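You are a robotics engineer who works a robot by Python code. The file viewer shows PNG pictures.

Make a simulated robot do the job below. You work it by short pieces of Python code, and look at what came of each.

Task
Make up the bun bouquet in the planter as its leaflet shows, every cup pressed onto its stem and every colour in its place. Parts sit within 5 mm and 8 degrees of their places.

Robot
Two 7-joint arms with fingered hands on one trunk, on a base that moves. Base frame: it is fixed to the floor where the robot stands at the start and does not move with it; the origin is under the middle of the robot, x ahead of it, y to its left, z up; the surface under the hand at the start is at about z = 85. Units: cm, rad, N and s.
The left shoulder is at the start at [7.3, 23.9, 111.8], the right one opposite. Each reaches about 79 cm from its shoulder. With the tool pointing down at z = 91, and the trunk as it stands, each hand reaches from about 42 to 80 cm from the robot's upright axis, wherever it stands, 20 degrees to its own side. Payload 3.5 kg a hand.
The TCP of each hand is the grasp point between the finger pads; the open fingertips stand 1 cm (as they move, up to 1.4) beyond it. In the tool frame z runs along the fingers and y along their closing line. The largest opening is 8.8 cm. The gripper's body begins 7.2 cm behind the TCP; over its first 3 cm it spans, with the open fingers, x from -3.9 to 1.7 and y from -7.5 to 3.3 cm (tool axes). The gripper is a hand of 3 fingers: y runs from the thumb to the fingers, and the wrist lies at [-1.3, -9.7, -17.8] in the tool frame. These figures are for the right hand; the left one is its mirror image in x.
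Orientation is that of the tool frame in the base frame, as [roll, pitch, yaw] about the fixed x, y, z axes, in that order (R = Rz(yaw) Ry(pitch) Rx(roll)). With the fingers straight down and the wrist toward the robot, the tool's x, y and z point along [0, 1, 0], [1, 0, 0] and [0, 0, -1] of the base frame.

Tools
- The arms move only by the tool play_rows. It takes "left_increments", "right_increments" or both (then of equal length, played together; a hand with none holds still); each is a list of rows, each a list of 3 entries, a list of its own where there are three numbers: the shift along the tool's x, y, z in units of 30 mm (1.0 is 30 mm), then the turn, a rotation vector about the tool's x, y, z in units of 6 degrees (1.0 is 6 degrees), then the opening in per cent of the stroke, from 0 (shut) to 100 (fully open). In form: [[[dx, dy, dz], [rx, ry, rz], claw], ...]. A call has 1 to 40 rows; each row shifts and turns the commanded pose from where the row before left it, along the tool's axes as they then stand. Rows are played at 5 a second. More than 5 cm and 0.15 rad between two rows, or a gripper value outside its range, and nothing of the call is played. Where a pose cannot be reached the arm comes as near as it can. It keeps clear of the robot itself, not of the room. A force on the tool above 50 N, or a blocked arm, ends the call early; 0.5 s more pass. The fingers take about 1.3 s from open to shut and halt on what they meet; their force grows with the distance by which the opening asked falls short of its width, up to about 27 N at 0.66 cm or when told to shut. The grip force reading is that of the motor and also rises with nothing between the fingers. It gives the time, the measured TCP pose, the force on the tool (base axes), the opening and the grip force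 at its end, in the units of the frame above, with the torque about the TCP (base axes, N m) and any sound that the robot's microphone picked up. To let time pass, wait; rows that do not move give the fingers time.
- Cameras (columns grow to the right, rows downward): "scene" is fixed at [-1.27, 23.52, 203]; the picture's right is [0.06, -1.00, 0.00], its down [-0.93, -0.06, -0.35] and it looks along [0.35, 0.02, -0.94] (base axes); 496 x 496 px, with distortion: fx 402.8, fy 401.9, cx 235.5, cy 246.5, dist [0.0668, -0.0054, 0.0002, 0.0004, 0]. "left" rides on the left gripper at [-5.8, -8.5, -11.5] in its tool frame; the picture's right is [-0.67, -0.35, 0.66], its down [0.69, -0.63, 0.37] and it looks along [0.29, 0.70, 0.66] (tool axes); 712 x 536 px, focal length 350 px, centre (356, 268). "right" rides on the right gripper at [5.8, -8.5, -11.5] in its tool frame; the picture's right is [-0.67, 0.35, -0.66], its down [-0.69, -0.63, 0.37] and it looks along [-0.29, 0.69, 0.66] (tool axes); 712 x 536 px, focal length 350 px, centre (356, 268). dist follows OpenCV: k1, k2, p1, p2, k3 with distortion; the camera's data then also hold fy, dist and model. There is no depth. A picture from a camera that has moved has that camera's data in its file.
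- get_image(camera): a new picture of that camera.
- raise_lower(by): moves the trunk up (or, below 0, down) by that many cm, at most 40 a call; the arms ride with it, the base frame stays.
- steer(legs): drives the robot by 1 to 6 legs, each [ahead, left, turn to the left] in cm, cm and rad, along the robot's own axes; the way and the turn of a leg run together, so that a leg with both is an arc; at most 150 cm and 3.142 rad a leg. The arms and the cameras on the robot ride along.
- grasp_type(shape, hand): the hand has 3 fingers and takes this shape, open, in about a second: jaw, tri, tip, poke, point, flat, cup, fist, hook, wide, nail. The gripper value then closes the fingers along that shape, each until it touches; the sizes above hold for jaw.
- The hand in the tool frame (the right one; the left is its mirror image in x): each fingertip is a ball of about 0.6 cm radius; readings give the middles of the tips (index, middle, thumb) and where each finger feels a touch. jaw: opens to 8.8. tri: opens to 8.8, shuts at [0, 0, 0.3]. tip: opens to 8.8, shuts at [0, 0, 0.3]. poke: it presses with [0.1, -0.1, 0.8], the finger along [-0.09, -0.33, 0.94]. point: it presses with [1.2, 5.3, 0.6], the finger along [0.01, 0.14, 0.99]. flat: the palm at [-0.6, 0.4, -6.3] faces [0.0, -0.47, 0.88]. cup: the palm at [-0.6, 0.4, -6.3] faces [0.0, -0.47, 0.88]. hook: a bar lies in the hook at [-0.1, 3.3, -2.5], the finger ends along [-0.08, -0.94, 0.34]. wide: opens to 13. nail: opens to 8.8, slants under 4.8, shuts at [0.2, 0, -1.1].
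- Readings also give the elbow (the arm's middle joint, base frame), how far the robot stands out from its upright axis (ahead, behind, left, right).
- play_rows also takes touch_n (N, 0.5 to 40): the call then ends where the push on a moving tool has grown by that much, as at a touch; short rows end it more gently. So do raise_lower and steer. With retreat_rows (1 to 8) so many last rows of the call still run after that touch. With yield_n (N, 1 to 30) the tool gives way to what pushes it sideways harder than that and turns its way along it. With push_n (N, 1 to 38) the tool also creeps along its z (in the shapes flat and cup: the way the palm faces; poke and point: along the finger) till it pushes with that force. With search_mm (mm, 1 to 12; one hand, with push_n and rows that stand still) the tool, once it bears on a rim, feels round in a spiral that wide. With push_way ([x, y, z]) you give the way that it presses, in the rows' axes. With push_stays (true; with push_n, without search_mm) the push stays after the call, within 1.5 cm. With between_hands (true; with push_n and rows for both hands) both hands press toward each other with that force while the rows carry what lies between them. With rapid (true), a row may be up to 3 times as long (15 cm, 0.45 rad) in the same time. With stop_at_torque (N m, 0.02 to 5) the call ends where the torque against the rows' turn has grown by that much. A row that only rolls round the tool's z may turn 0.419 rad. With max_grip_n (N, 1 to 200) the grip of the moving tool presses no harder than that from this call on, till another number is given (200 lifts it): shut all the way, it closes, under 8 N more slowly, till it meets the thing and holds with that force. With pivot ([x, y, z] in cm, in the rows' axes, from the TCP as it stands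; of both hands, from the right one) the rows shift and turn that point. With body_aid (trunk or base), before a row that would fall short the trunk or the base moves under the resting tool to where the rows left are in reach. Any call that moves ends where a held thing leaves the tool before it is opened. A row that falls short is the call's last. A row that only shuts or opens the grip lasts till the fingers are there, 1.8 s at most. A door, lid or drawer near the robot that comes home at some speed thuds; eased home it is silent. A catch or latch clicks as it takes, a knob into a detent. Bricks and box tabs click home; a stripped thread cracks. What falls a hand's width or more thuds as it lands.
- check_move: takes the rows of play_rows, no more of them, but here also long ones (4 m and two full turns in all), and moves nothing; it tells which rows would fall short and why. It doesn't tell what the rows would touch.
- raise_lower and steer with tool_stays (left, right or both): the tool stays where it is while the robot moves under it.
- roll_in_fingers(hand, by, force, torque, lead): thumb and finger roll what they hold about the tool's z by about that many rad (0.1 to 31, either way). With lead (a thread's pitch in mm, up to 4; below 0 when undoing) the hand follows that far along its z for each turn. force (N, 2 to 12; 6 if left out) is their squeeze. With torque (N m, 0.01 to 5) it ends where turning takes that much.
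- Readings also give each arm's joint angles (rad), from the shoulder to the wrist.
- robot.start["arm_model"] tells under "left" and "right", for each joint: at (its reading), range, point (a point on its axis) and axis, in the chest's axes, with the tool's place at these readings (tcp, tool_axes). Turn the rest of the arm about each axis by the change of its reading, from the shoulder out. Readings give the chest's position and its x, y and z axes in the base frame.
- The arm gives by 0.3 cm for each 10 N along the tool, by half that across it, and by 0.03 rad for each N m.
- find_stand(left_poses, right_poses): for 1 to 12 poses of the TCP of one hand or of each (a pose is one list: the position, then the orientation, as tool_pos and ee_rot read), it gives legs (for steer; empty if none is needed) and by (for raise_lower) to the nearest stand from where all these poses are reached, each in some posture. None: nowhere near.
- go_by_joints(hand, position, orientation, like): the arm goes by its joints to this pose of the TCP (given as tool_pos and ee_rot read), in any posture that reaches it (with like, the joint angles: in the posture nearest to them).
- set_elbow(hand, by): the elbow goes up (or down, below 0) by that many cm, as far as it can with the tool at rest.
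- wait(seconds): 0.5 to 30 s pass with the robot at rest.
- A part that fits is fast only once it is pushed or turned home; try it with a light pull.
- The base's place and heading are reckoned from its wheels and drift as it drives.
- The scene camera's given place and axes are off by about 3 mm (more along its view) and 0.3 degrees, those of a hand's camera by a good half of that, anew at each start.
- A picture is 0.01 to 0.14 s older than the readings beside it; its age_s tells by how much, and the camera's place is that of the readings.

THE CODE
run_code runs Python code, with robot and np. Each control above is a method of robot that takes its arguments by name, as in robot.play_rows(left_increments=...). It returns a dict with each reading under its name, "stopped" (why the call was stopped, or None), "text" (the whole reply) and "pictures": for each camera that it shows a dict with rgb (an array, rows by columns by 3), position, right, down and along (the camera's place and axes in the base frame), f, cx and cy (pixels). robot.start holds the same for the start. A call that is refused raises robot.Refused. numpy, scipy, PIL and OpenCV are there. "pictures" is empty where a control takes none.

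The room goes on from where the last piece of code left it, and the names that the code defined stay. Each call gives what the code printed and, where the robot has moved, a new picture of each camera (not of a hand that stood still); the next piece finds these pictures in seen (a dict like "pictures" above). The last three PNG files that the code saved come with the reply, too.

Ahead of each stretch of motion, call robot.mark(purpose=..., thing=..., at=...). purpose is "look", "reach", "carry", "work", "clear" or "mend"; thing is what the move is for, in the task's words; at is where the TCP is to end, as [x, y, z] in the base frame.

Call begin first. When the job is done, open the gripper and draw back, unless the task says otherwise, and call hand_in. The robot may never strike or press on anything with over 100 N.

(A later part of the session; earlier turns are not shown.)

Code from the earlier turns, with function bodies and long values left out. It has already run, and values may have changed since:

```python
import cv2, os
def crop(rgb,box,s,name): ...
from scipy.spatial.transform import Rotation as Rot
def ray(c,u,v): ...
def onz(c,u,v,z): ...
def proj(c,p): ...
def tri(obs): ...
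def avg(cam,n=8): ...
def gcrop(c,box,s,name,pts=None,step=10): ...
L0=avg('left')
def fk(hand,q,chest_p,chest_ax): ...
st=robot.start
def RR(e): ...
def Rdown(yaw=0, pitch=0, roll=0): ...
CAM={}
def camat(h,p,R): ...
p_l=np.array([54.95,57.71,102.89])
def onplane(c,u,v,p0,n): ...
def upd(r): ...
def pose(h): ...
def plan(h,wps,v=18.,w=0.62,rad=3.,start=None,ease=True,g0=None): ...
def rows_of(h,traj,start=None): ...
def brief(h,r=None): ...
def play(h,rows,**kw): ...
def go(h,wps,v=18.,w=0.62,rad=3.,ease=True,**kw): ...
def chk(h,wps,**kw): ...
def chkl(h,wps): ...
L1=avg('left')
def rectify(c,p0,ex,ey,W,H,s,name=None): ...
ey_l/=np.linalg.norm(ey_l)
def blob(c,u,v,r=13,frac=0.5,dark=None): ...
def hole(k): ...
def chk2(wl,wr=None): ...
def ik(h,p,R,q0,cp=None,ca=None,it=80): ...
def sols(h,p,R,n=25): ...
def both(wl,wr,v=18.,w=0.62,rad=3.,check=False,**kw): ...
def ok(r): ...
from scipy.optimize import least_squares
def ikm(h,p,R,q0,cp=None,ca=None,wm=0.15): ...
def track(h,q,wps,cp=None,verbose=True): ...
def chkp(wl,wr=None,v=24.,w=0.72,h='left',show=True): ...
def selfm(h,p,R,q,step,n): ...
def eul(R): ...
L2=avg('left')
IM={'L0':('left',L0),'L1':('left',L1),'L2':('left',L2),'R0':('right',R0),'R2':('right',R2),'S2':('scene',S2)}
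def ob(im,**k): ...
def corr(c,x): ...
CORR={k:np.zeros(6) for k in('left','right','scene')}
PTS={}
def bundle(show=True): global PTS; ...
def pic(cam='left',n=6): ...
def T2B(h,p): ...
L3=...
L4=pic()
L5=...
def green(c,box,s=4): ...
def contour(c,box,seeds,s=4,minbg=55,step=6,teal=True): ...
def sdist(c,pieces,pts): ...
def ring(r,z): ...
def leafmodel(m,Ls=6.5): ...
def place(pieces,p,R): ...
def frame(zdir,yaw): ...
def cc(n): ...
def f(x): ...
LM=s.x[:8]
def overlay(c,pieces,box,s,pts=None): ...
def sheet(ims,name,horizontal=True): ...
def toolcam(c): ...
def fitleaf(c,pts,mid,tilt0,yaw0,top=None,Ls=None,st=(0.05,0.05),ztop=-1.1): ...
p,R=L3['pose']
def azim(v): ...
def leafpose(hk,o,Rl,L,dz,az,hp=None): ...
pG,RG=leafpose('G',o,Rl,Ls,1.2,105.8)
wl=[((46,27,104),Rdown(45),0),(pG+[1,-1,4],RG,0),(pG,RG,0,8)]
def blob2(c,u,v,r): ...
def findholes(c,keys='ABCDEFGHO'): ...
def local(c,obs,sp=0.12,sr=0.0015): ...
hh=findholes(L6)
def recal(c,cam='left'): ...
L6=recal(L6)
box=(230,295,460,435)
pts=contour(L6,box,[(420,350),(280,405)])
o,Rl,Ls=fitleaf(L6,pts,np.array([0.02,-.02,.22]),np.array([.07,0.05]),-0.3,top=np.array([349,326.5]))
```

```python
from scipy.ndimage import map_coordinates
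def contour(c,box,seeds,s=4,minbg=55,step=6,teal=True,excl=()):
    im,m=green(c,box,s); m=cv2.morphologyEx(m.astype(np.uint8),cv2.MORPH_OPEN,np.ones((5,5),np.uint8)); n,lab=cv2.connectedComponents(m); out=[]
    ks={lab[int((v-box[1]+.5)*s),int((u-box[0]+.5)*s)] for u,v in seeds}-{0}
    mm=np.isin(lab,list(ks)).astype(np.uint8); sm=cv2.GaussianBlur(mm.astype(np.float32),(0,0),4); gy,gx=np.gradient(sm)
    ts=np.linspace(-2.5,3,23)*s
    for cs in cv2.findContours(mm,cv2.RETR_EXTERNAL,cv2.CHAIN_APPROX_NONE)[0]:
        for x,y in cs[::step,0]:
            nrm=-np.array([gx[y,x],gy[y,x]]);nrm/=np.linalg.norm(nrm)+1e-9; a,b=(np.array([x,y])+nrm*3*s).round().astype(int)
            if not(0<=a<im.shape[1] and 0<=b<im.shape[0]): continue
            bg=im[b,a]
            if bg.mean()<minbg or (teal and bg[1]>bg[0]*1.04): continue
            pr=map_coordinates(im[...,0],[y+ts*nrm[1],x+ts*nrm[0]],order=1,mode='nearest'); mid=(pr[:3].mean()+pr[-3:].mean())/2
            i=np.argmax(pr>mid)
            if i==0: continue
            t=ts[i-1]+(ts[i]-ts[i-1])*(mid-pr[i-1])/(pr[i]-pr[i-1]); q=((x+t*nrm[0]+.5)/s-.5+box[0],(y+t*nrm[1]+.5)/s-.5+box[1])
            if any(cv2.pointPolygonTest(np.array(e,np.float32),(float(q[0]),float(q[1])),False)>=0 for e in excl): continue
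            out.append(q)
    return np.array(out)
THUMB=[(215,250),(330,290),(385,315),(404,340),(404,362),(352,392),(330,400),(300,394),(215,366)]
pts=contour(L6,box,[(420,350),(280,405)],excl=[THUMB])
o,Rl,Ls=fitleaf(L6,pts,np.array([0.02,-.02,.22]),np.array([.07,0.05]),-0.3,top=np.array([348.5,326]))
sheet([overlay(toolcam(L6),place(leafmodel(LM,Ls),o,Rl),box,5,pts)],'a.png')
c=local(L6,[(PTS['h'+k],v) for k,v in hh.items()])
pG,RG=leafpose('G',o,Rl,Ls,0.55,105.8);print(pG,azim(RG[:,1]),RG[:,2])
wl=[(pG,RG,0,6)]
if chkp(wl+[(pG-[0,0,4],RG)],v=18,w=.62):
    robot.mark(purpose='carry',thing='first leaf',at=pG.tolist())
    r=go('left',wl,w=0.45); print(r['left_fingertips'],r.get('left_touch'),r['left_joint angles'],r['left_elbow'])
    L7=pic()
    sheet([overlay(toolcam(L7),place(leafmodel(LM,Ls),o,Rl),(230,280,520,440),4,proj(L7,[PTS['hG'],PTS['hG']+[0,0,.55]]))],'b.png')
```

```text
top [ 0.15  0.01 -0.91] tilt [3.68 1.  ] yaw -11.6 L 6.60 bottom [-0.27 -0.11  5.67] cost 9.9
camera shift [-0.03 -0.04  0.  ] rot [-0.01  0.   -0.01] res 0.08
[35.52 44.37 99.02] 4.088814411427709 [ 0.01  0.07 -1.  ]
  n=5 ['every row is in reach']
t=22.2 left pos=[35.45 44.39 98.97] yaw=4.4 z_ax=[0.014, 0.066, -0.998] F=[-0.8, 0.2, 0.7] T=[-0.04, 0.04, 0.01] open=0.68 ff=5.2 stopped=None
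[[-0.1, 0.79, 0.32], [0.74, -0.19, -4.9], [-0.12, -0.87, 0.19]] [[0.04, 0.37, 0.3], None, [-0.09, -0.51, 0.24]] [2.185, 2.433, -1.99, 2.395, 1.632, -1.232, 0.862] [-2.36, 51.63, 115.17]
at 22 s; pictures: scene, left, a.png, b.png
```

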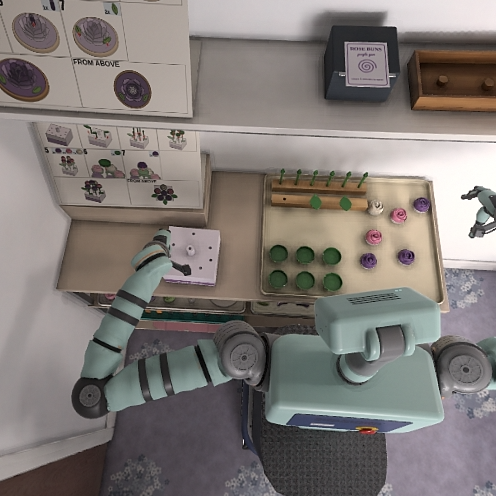

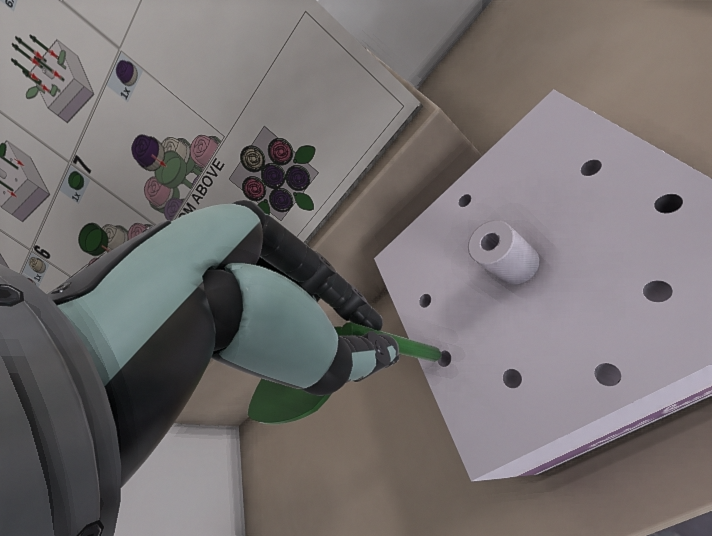

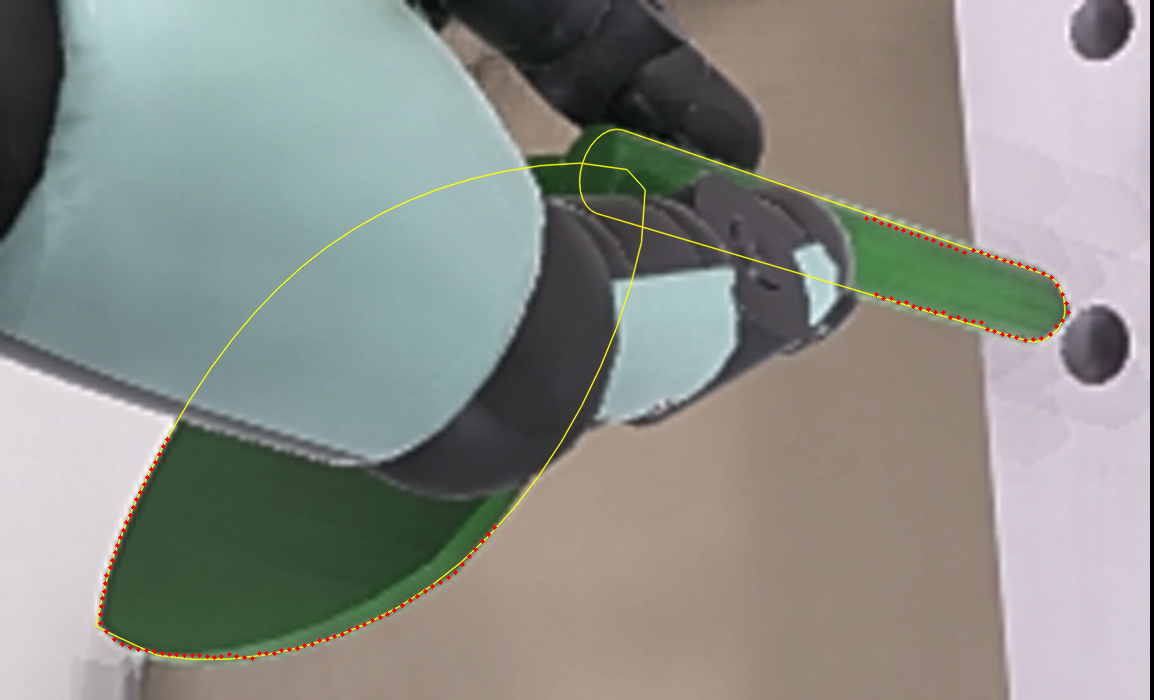

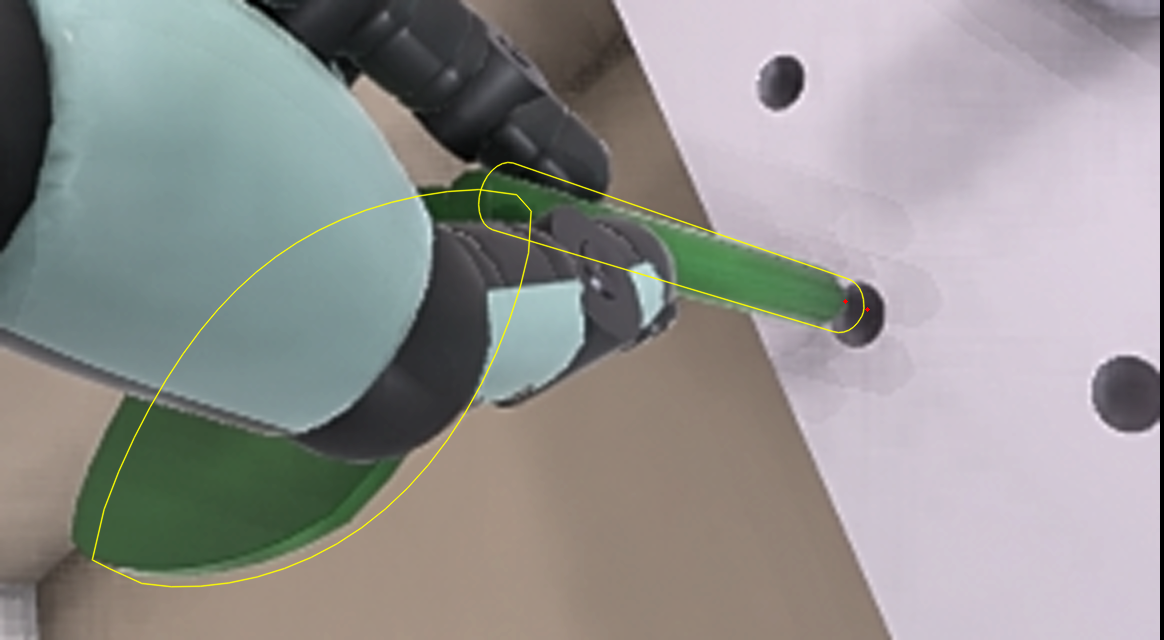

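```python
r=robot.get_image(camera='left');print(r.keys());print(r['text'])
for n,c in (('L3',L3),('L4',L4),('L5',L5),('L6',L6),('L7',L7)):
    p,R=c['pose'];print(n,R.T@(c['raw']['position']-p),(R.T@c['raw']['along']).round(4).tolist())
print(seen['left']['position'],L7['raw']['position'],r['pictures']['left']['position'])
gcrop(L7,(400,330,470,385),16,'a.png',step=5)
```

```text
dict_keys(['stopped', 'text', 'taken', 'pictures'])
taken
L3 [ -5.99  -8.62 -11.47] [0.2842, 0.6939, 0.6616]
L4 [ -5.94  -8.57 -11.48] [0.2855, 0.6925, 0.6625]
L5 [ -5.84  -8.5  -11.46] [0.2863, 0.6939, 0.6607]
L6 [ -5.91  -8.44 -11.45] [0.2858, 0.6937, 0.6611]
L7 [ -5.8   -8.39 -11.55] [0.2856, 0.6937, 0.6612]
[ 27.38  37.22 109.96] [ 27.38  37.22 109.96] [ 27.38  37.22 109.96]
at 22 s; pictures: a.png
```

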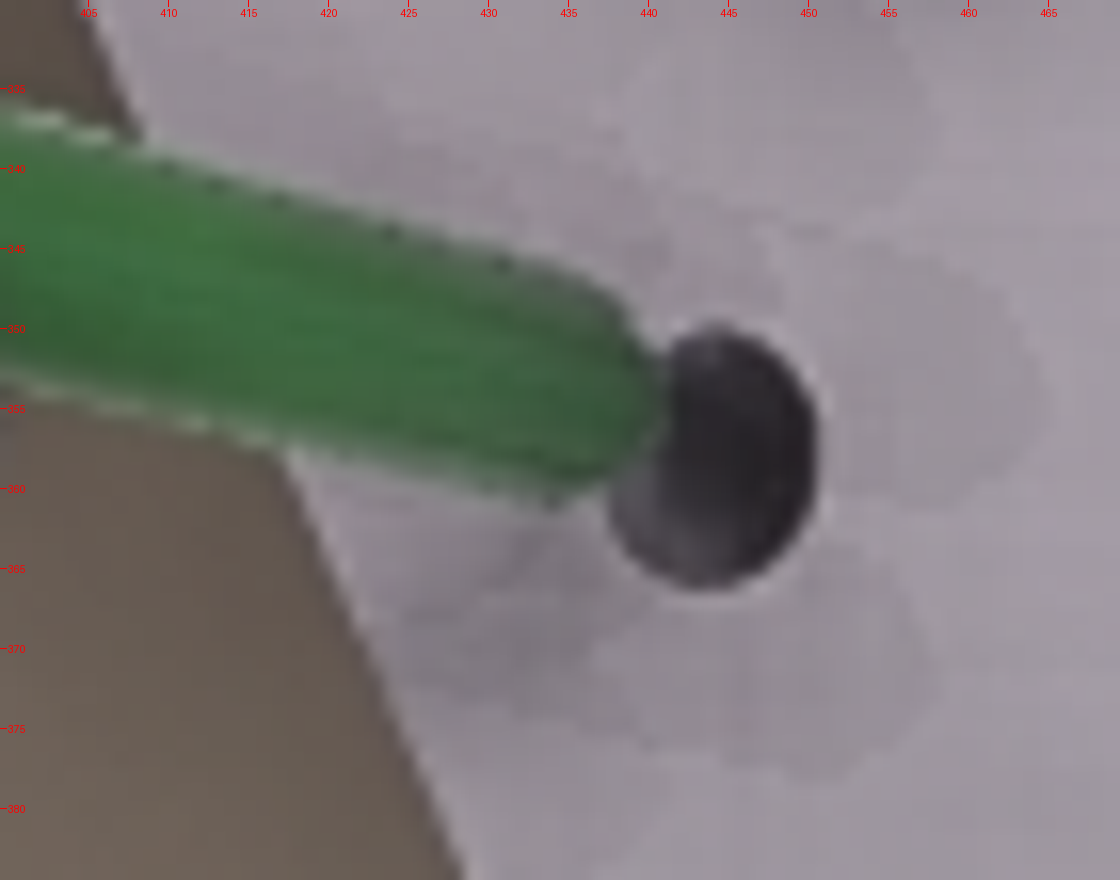

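```python
def orth(B):
    u,_,vt=np.linalg.svd(B);return u@vt
Bs=[c['pose'][1].T@np.array([c['raw'][k] for k in('right','down','along')]).T for c in (L3,L4,L5,L6,L7)]
CB={'left':orth(np.mean(Bs,0)),'right':orth(np.array([CAM['right'][k] for k in('right','down','along')]).T)}
CP={'left':np.array([-5.85,-8.52,-11.5]),'right':np.array([5.8,-8.52,-11.5])}
def fuse(raw,ps,h='left'):
    p,R=ps; B=np.array([raw[k] for k in('right','down','along')]).T
    R=orth(R+B@CB[h].T); p=(p+raw['position']-R@CP[h])/2
    d=dict(raw); d['position']=p+R@CP[h]; d['right'],d['down'],d['along']=(R@CB[h]).T
    return d,(p,R)
def pic(cam='left',n=6):
    c=avg(cam,n); ps=None
    if cam!='scene': c,ps=fuse(c,pose(cam),cam)
    d=corr(c,CORR[cam]); d['raw']=c; d['pose']=ps; d['cam']=cam; return d
def toolcam(c,h='left'):
    d={k:c[k] for k in('f','cx','cy','rgb')}; d['position']=CP[h]; d['right'],d['down'],d['along']=CB[h].T
    return corr(d,CORR[h])
def toolpose(c,h='left'):
    t=toolcam(c,h); R=np.array([c[k] for k in('right','down','along')]).T@np.array([t[k] for k in('right','down','along')]); R=orth(R)
    return c['position']-R@t['position'],R
def refuse(c):
    raw,ps=fuse(c['raw'],c['pose']); d=corr(raw,CORR['left']); d['raw']=raw; d['pose']=ps; return d
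L3,L4,L5,L6,L7=[refuse(c) for c in (L3,L4,L5,L6,L7)]
IM['L0']=('left',fuse(L0,(np.array(st['left_tool_pos']),RR(st['left_ee_rot'])))[0])
IM['L1']=('left',fuse(L1,(np.array([33.83,39.1,114.99]),RR([2.968,0.003,2.446])))[0])
IM['L2']=('left',fuse(L2,(np.array([56.46,11.85,102.52]),RR([3.14,-0.004,3.057])))[0])
IM['L3']=('left',L3['raw']);IM['L6']=('left',L6['raw']);IM['L7']=('left',L7['raw'])
hh=findholes(L7,'ABCDEFHO');print(hh.keys());ob('L7',**{'h'+k:v for k,v in hh.items()});ob('L7',pFL=(374,259),pNL=(471.5,480.5),pFR=(553.5,89.5))
bundle();L7=recal(L7)
pts=contour(L7,box,[(420,350),(280,405)],excl=[THUMB,[(438,350),(455,345),(455,370),(436,370)]])
pts=np.r_[pts,[(440.8,354.5),(439.3,358.2)]]
o,Rl,Ls=fitleaf(L7,pts,np.array([-0.03,-.05,.27]),np.array([.07,0.03]),-0.3,top=np.array([347,327]),ztop=-1.0)
c=local(L7,[(PTS['h'+k],v) for k,v in hh.items()]);p,R=toolpose(c)
print('tip - hole',p+R@(o-Rl[:,2]*Ls)-PTS['hG'],'axis',R@Rl[:,2],'az',azim(R@Rl[:,0]))
sheet([overlay(toolcam(L7),place(leafmodel(LM,Ls),o,Rl),box,5,pts)],'a.png')
```

```text
dict_keys(['A', 'B', 'C', 'D', 'E', 'F', 'H', 'O'])
left [-0.01  0.05 -0.02] [ 0.24  0.2  -0.09]
right [ 0.09 -0.15  0.07] [-0.05  0.06  0.26]
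scene [ 0.08  0.07 -0.25] [-0.15  0.18  0.18]
L0 rms 0.26 max 0.77 [-0.08  0.02 -0.01] [ 0.01 -0.03  0.03]
L1 rms 0.21 max 0.79 [ 0.02 -0.02 -0.01] [ 0.    0.04 -0.05]
L2 rms 0.33 max 0.68 [ 0.   -0.01 -0.01] [-0.02 -0.03  0.  ]
R0 rms 0.41 max 1.08 [-0.02 -0.01 -0.01] [ 0.01 -0.05  0.  ]
R2 rms 0.70 max 2.68 [0.03 0.   0.01] [-0.02  0.08  0.02]
S2 rms 0.12 max 0.28 [ 0.  0. -0.] [-0.01  0.01  0.01]
L3 rms 0.36 max 0.65 [-0.01  0.02  0.08] [ 0.03  0.01 -0.02]
L6 rms 0.08 max 0.21 [ 0.02  0.01 -0.01] [-0.02  0.01 -0.02]
L7 rms 0.12 max 0.41 [ 0.01 -0.02  0.01] [0.03 0.01 0.04]
hA [43.06 38.2  92.83]; hB [38.88 32.93 92.83]; hC [35.13 32.5  92.83]; hD [32.57 35.26 92.83]; hE [31.02 38.69 92.82]; hF [32.85 41.98 92.82]; hG [35.63 44.52 92.83]; hH [39.33 43.79 92.83]; hO [37.33 38.42 95.83]; l1b [58.43 11.01 88.24]; l1t [58.16 11.02 92.12]; l3t [57.97 -6.9  92.32]; pFL [45.28 45.75 92.63]; pFR [44.58 30.61 92.75]; pNL [30.12 46.18 92.92]; r1 [62.45 14.94 88.24]; r2 [59.92 14.96 88.21]; r3 [57.05 14.98 88.23]; r4 [65.43 14.83 88.23]; r5 [ 59.62 -14.87  88.24]; r6 [ 65.07 -14.95  88.23]; r7 [ 62.35 -14.55  88.23]; s1b [63.95 12.49 88.23]; s1t [63.9  12.47 96.83]; s2b [63.93  7.49 88.23]; s2t [63.86  7.5  96.81]; s3b [63.89  2.55 88.23]; s4b [63.84 -2.45 88.23]; s4t [63.7  -2.47 96.96]; s5b [63.82 -7.46 88.23]; s5t [63.68 -7.43 96.92]; s6b [ 63.79 -12.4   88.23]; s6t [ 63.67 -12.4   96.94]; 
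top [ 0.12 -0.02 -1.08] tilt [ 3.65 -0.4 ] yaw -7.6 L 6.48 bottom [-0.3   0.02  5.39] cost 11.7
camera shift [ 0.02 -0.02 -0.01] rot [0.03 0.01 0.04] res 0.12
tip - hole [ 0.03 -0.05  0.77] axis [-0.03 -0.    1.  ] az 101.84852110353427
at 22 s; pictures: a.png
```

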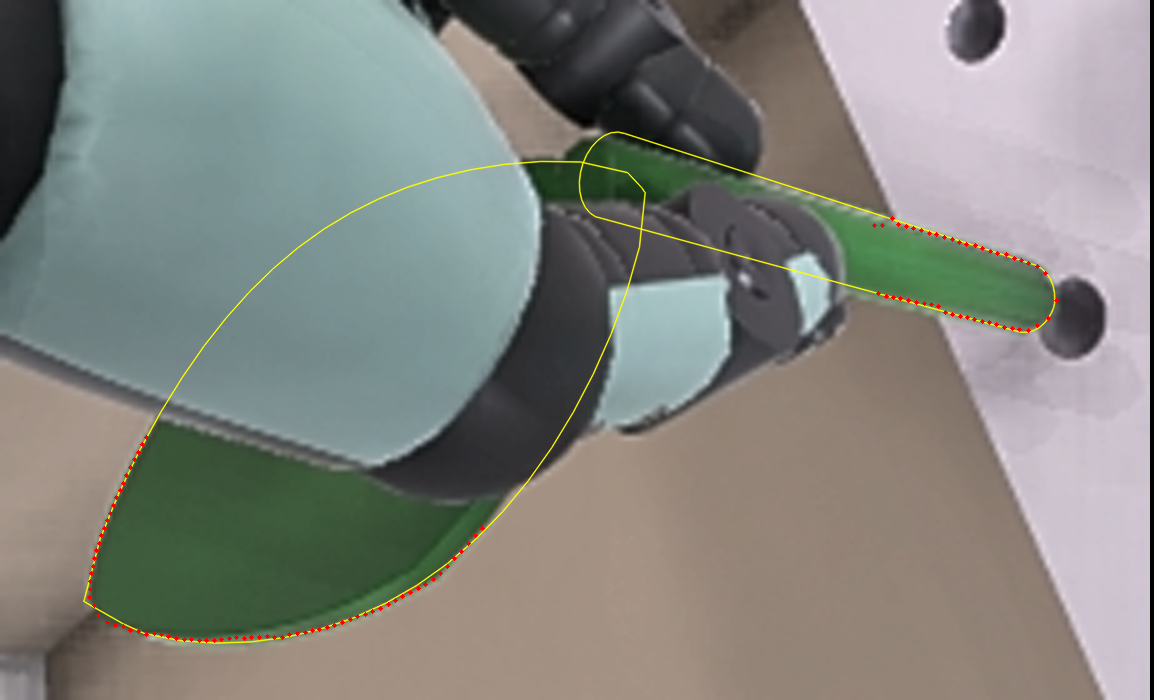

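```python
def RZ(d): return Rot.from_euler('z',d,degrees=True).as_matrix()
def rel(h,steps,v=4.,w=0.4,rad=1.,ease=True,**kw):
    """steps: (world shift from the start, world turn from the start or None, grip[,speed])"""
    p,R=pose(h); wps=[(p+np.array(s[0],float),R if s[1] is None else s[1]@R)+tuple(s[2:]) for s in steps]
    return go(h,wps,v=v,w=w,rad=rad,ease=ease,**kw)
robot.mark(purpose='carry',thing='first leaf',at=(pose('left')[0]+[0,0,-3.2]).tolist())
r=rel('left',[((-.02,.04,-.6),RZ(2),0),((-.02,.04,-3.0),RZ(3),0)],v=2.2,touch_n=3)
print(r['left_fingertips'],r.get('left_touch'))
L8=pic()
sheet([overlay(toolcam(L8),place(leafmodel(LM,Ls),o,Rl),(230,280,520,440),4)],'a.png')
```

```text
t=24.2 left pos=[35.3  44.28 95.92] yaw=6.6 z_ax=[0.009, 0.065, -0.998] F=[-0.8, 0.5, 0.0] T=[-0.02, 0.0, -0.01] open=0.68 ff=5.8 stopped=None
[[-0.1, 0.79, 0.32], [0.74, -0.19, -4.9], [-0.12, -0.87, 0.19]] [[-0.03, 0.38, 0.29], None, [0.11, -0.37, 0.14]]
at 24 s; pictures: scene, left, a.png
```

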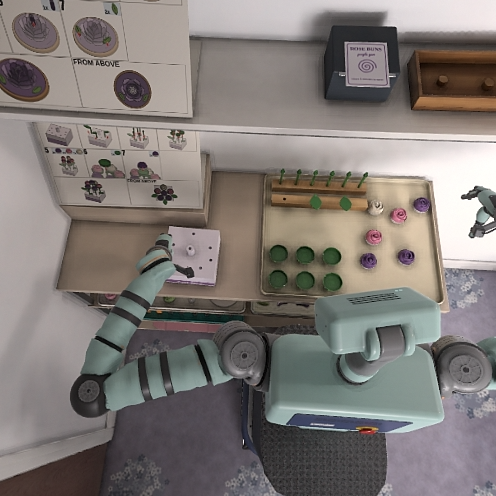

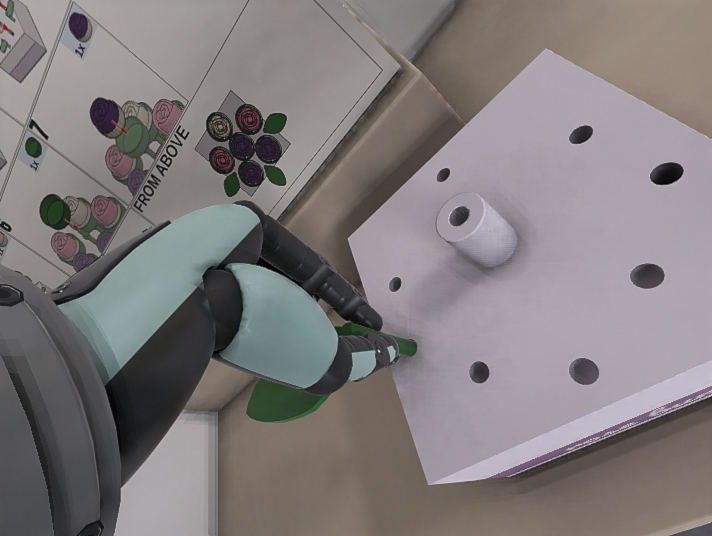

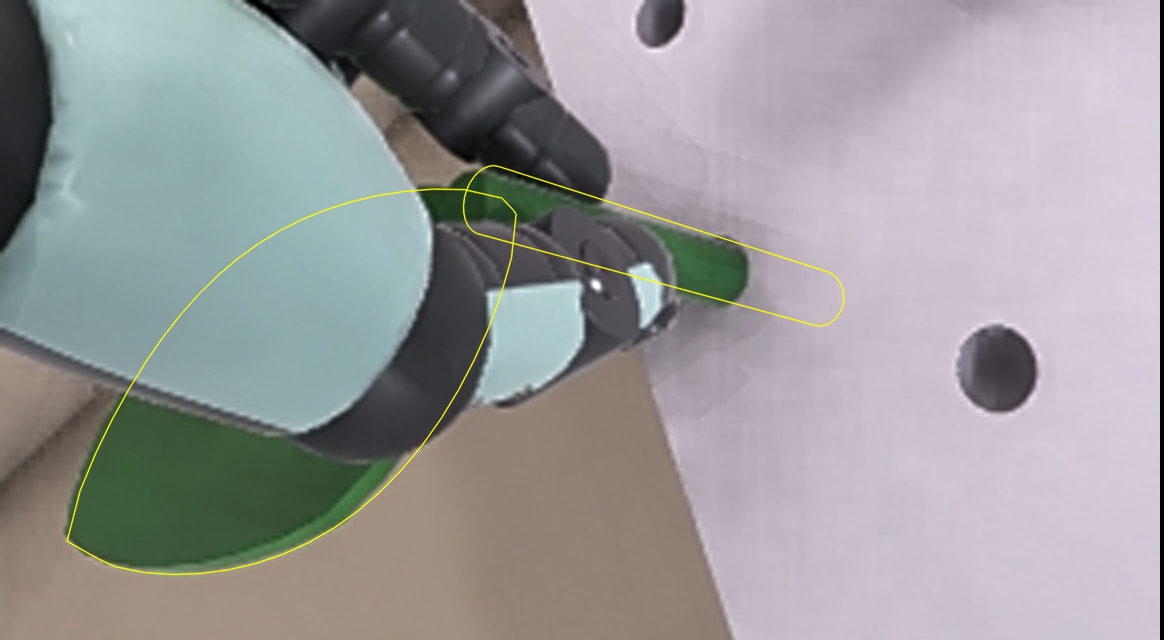

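```python
r=rel('left',[((0,0,-1.6),RZ(2),0)],v=1.6,touch_n=2.5)
print(r['left_fingertips'],r.get('left_touch'))
L9=pic()
pts=contour(L9,box,[(405,347),(280,405)],excl=[THUMB,[(390,320),(455,320),(455,370),(390,370)]])
hh=findholes(L9,'ABCDEFHO');c=local(L9,[(PTS['h'+k],v) for k,v in hh.items()]);p,R=toolpose(c)
def fitplaced(c,pts,hk,az0,z0=96.6):
    hp=PTS['h'+hk]
    def mk(x):
        Rl=frame(np.array([x[0],x[1],1]),x[2]); return hp+[x[4],x[5],0]+Rl[:,2]*x[3],Rl
    s=least_squares(lambda x:np.r_[sdist(c,place(leafmodel(LM,x[3]),*mk(x)),pts)/.7/np.sqrt(max(1,len(pts)/25)),x[:2]/.04,x[4:]/.05],[0,0,np.radians(az0),z0-hp[2],0,0],loss='soft_l1')
    print(hk,'tilt',np.degrees(s.x[:2]),'az %.1f height %.2f'%(np.degrees(s.x[2]),s.x[3]),'cost %.1f'%s.cost); return place(leafmodel(LM,s.x[3]),*mk(s.x))
pc=fitplaced(c,pts,'G',105)
sheet([overlay(c,pc,(230,280,520,440),4,pts)],'a.png')
```

```text
t=25.9 left pos=[35.57 44.3  94.35] yaw=8.9 z_ax=[0.01, 0.065, -0.998] F=[0.3, -1.1, 0.1] T=[0.01, -0.06, -0.01] open=0.63 ff=5.5 stopped=None
[[-0.1, 0.79, 0.32], [0.74, -0.19, -4.9], [0.03, -0.81, 0.21]] [[0.06, 0.43, 0.29], None, [0.12, -0.41, 0.24]]
camera shift [-0.02  0.06  0.02] rot [-0.02 -0.   -0.  ] res 0.13
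G tilt [-1.29 -2.76] az 101.3 height 2.58 cost 5.0
at 26 s; pictures: scene, left, a.png
```

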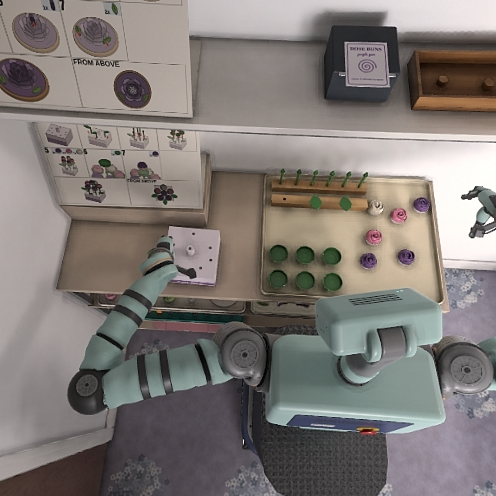

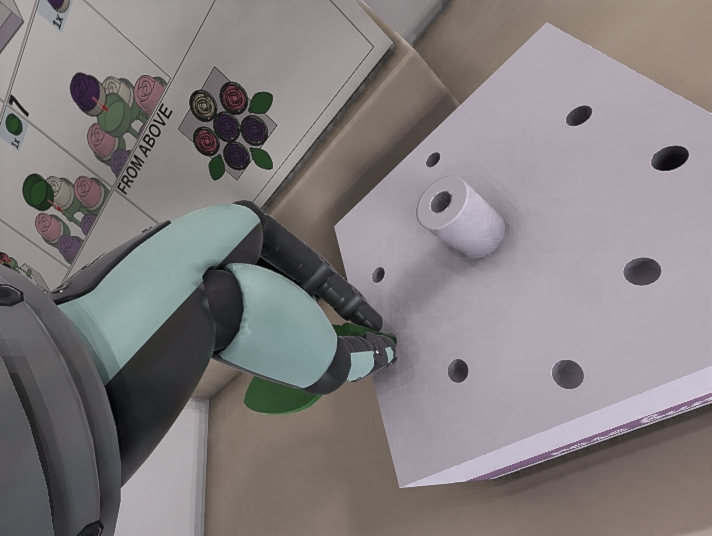

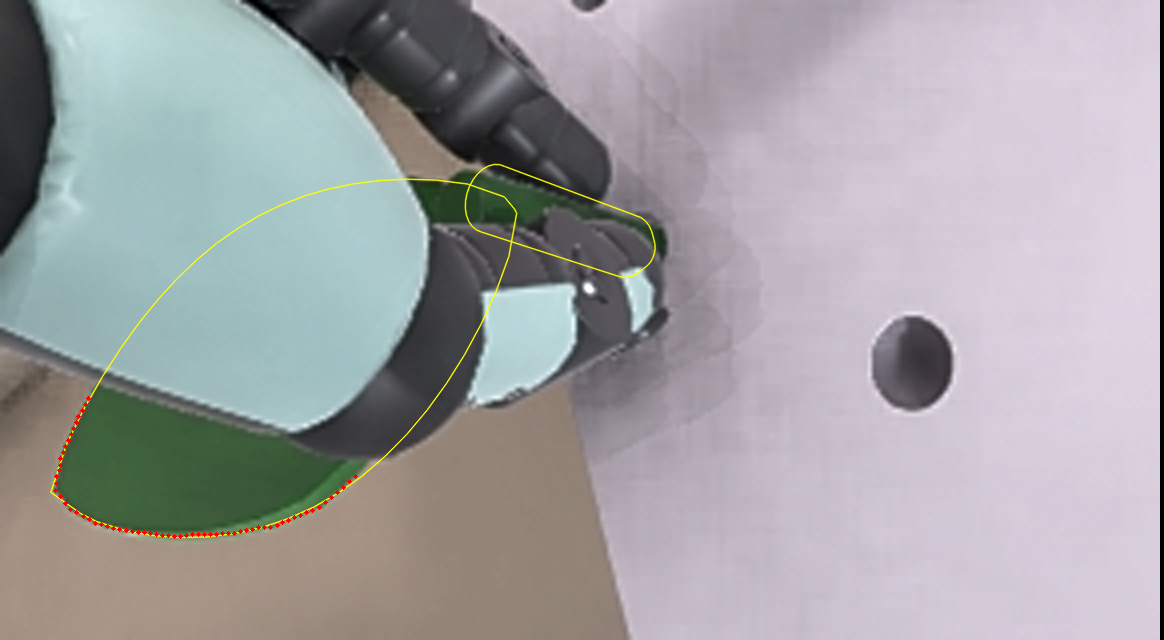

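```python
r=rel('left',[((0,0.08,-.4),RZ(4),0)],v=1.2,touch_n=2.5)
print(r['left_fingertips'],r.get('left_touch'))
robot.mark(purpose='clear',thing='first leaf',at=(pose('left')[0]+[0,-1,6]).tolist())
r=play('left',[[[0,0,0],[0,0,0],12],[[0,0,0],[0,0,0],27]])
r=rel('left',[((0.3,-.8,3),None,28),((1,-3,7),RZ(-10),28)],v=10)
L10=pic();S10=pic('scene')
```

```text
t=27.0 left pos=[35.61 44.34 94.34] yaw=10.6 z_ax=[0.003, 0.067, -0.998] F=[-0.5, -2.4, 0.7] T=[0.0, 0.01, 0.01] open=0.43 ff=9.2 stopped=stopped in row 3 (left hand): the force on the tool changed by as much as was asked; the commanded pose now lies on the row's line, as far along as the tool got
[[-0.1, 0.79, 0.32], [0.74, -0.19, -4.9], [-0.05, -0.8, 0.14]] [[0.02, 0.36, 0.28], None, [0.08, -0.33, 0.24]]
t=28.6 left pos=[35.68 44.34 94.38] yaw=11.1 z_ax=[0.004, 0.067, -0.998] F=[0.0, 0.6, -0.2] T=[0.0, -0.03, 0.03] open=2.38 ff=0.2 stopped=None
t=30.1 left pos=[ 36.43  41.28 101.33] yaw=1.3 z_ax=[0.015, 0.07, -0.997] F=[-0.1, 0.5, 0.1] T=[0.03, 0.0, 0.0] open=2.52 ff=0.0 stopped=None
at 30 s; pictures: scene, left
```

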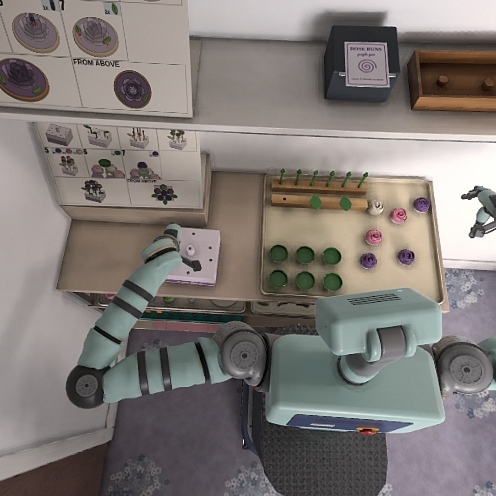

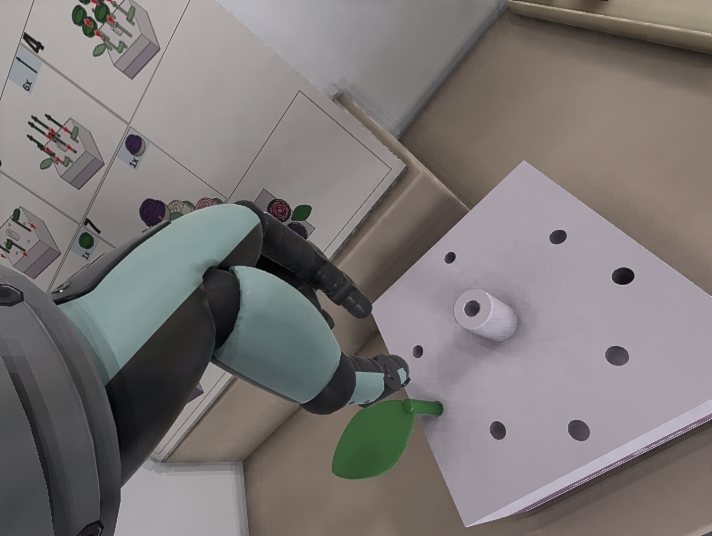

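```python
hh=findholes(L10,'ABCDEFHO');c=local(L10,[(PTS['h'+k],v) for k,v in hh.items()])
bx=(320,385,455,490)
pts=contour(L10,bx,[(370,440)],excl=[[(340,380),(420,380),(420,400),(370,410),(340,410)],[(432,390),(455,390),(455,425),(432,425)]])
pc=fitplaced(c,pts,'G',105)
sheet([overlay(c,pc,bx,7,pts)],'a.png')
_=rectify(L7,p_l+np.array([0,24,0])-ey_l*22,(0,-1,0),ey_l,48,33,28,'b.png')
_=rectify(L6,p_l+np.array([0,24,0])-ey_l*22,(0,-1,0),ey_l,48,33,28,'c.png')
```

```text
camera shift [ 0.08  0.04 -0.06] rot [-0.02 -0.02 -0.03] res 0.12
G tilt [-1.79  0.15] az 99.8 height 2.80 cost 4.1
at 30 s; pictures: a.png, b.png, c.png
```

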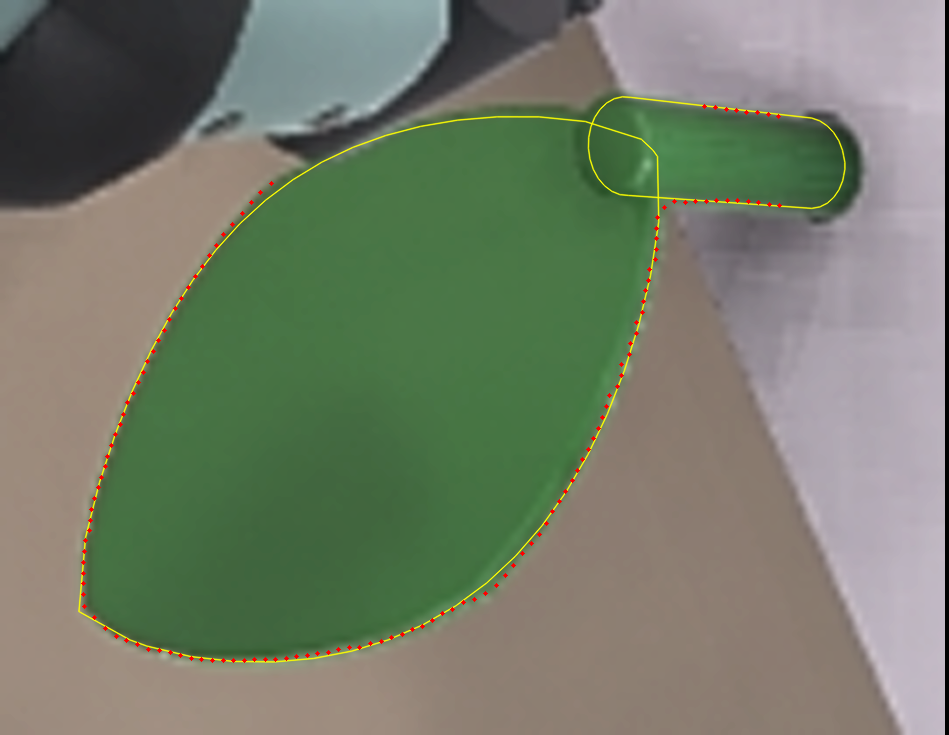

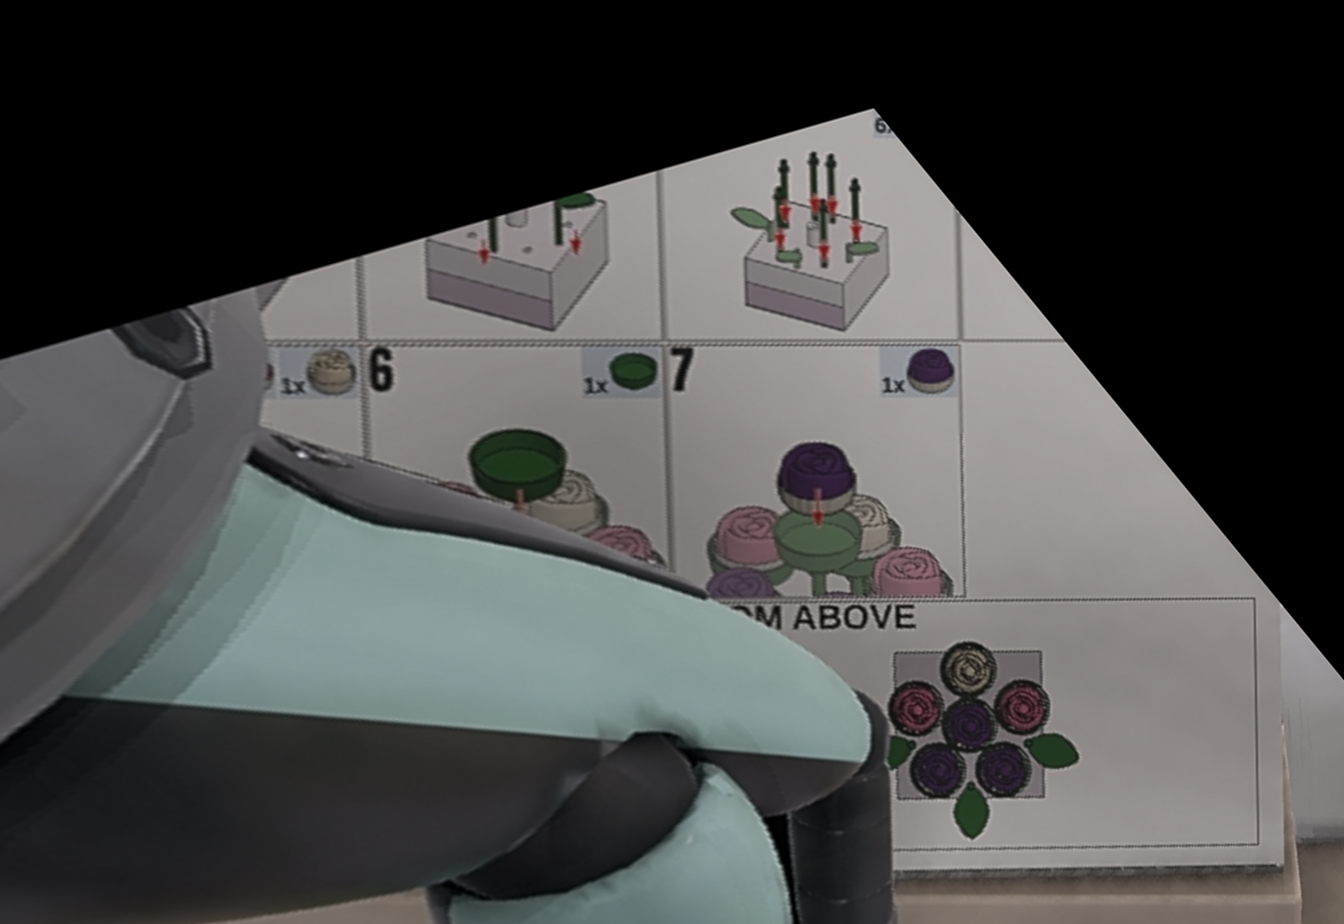

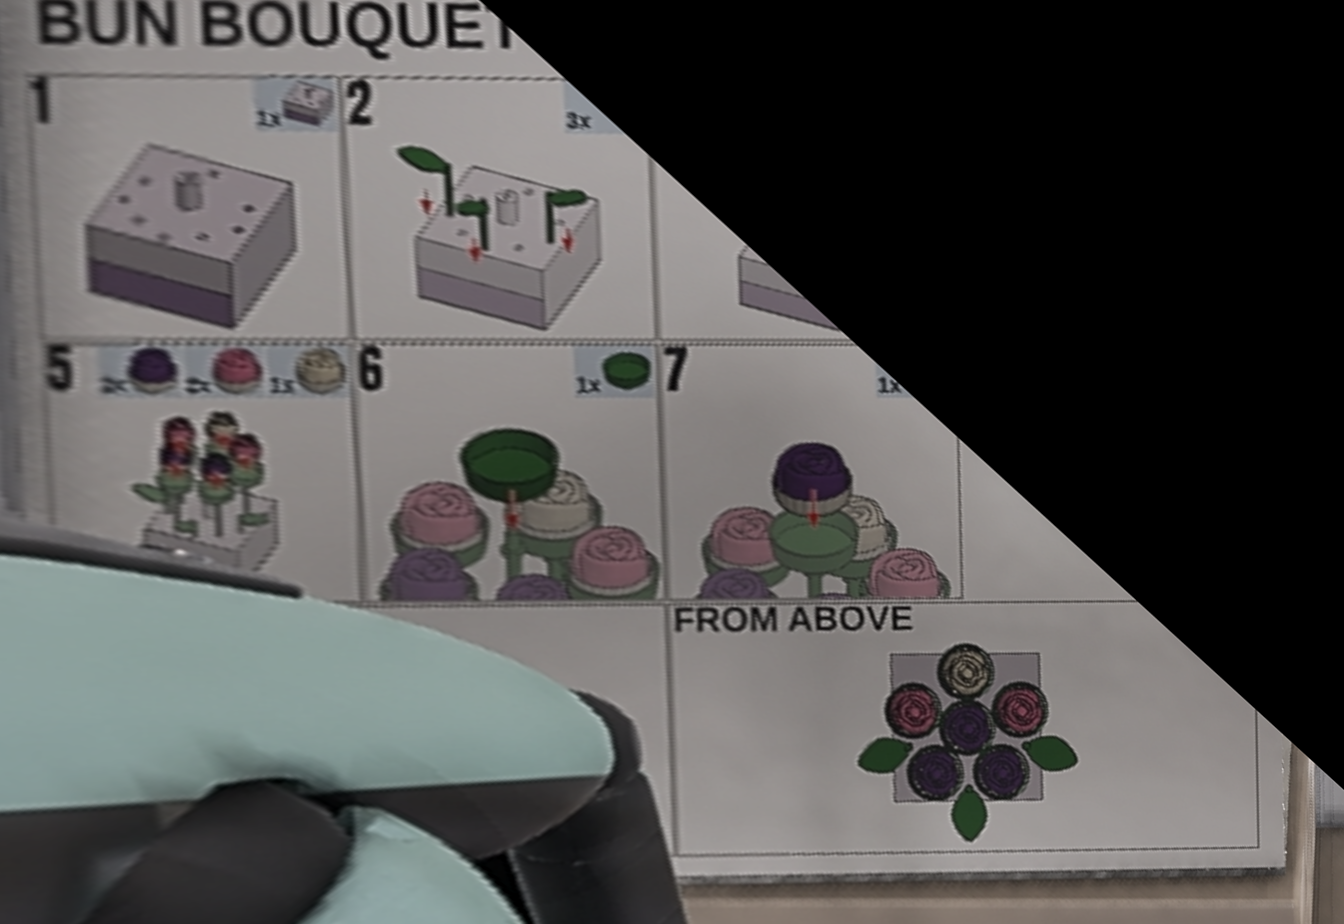

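```python
wl=[((46,24,103),Rdown(-40),28),((58,2.2,97.5),Rdown(-88),28)]
if chkp(wl+[((58.1,2,91),Rdown(-88))],v=20,w=.65):
    robot.mark(purpose='reach',thing='second leaf',at=[58,2.2,97.5])
    r=go('left',wl,v=20,w=.65,rad=8); print(r['left_joint angles'],r['left_elbow'])
    L11=pic();S11=pic('scene')
    gcrop(L11,(340,150,712,536),3,'a.png',step=20,pts=proj(L11,[(58.05,2,92.15),(58.35,2,88.23),PTS['l3t'],(58.3,-7,88.23),PTS['s3b']]))
    pc=place(leafmodel(LM,2.7),PTS['hG']+[0,0,2.7],frame(np.array([0,0,1.]),np.radians(105.8)))
    sheet([overlay(S11,pc,(140,230,190,280),20)],'b.png')
```

```text
n=14 ['every row is in reach']
t=34.1 left pos=[58.06  2.17 97.6 ] yaw=-88.2 z_ax=[0.001, -0.001, -1.0] F=[0.0, -0.2, 0.6] T=[0.02, -0.01, 0.01] open=2.52 ff=0.0 stopped=None
[1.761, 0.735, -1.44, 1.211, 2.548, -1.203, -0.531] [37.17, 31.56, 117.26]
at 34 s; pictures: scene, left, a.png, b.png
```

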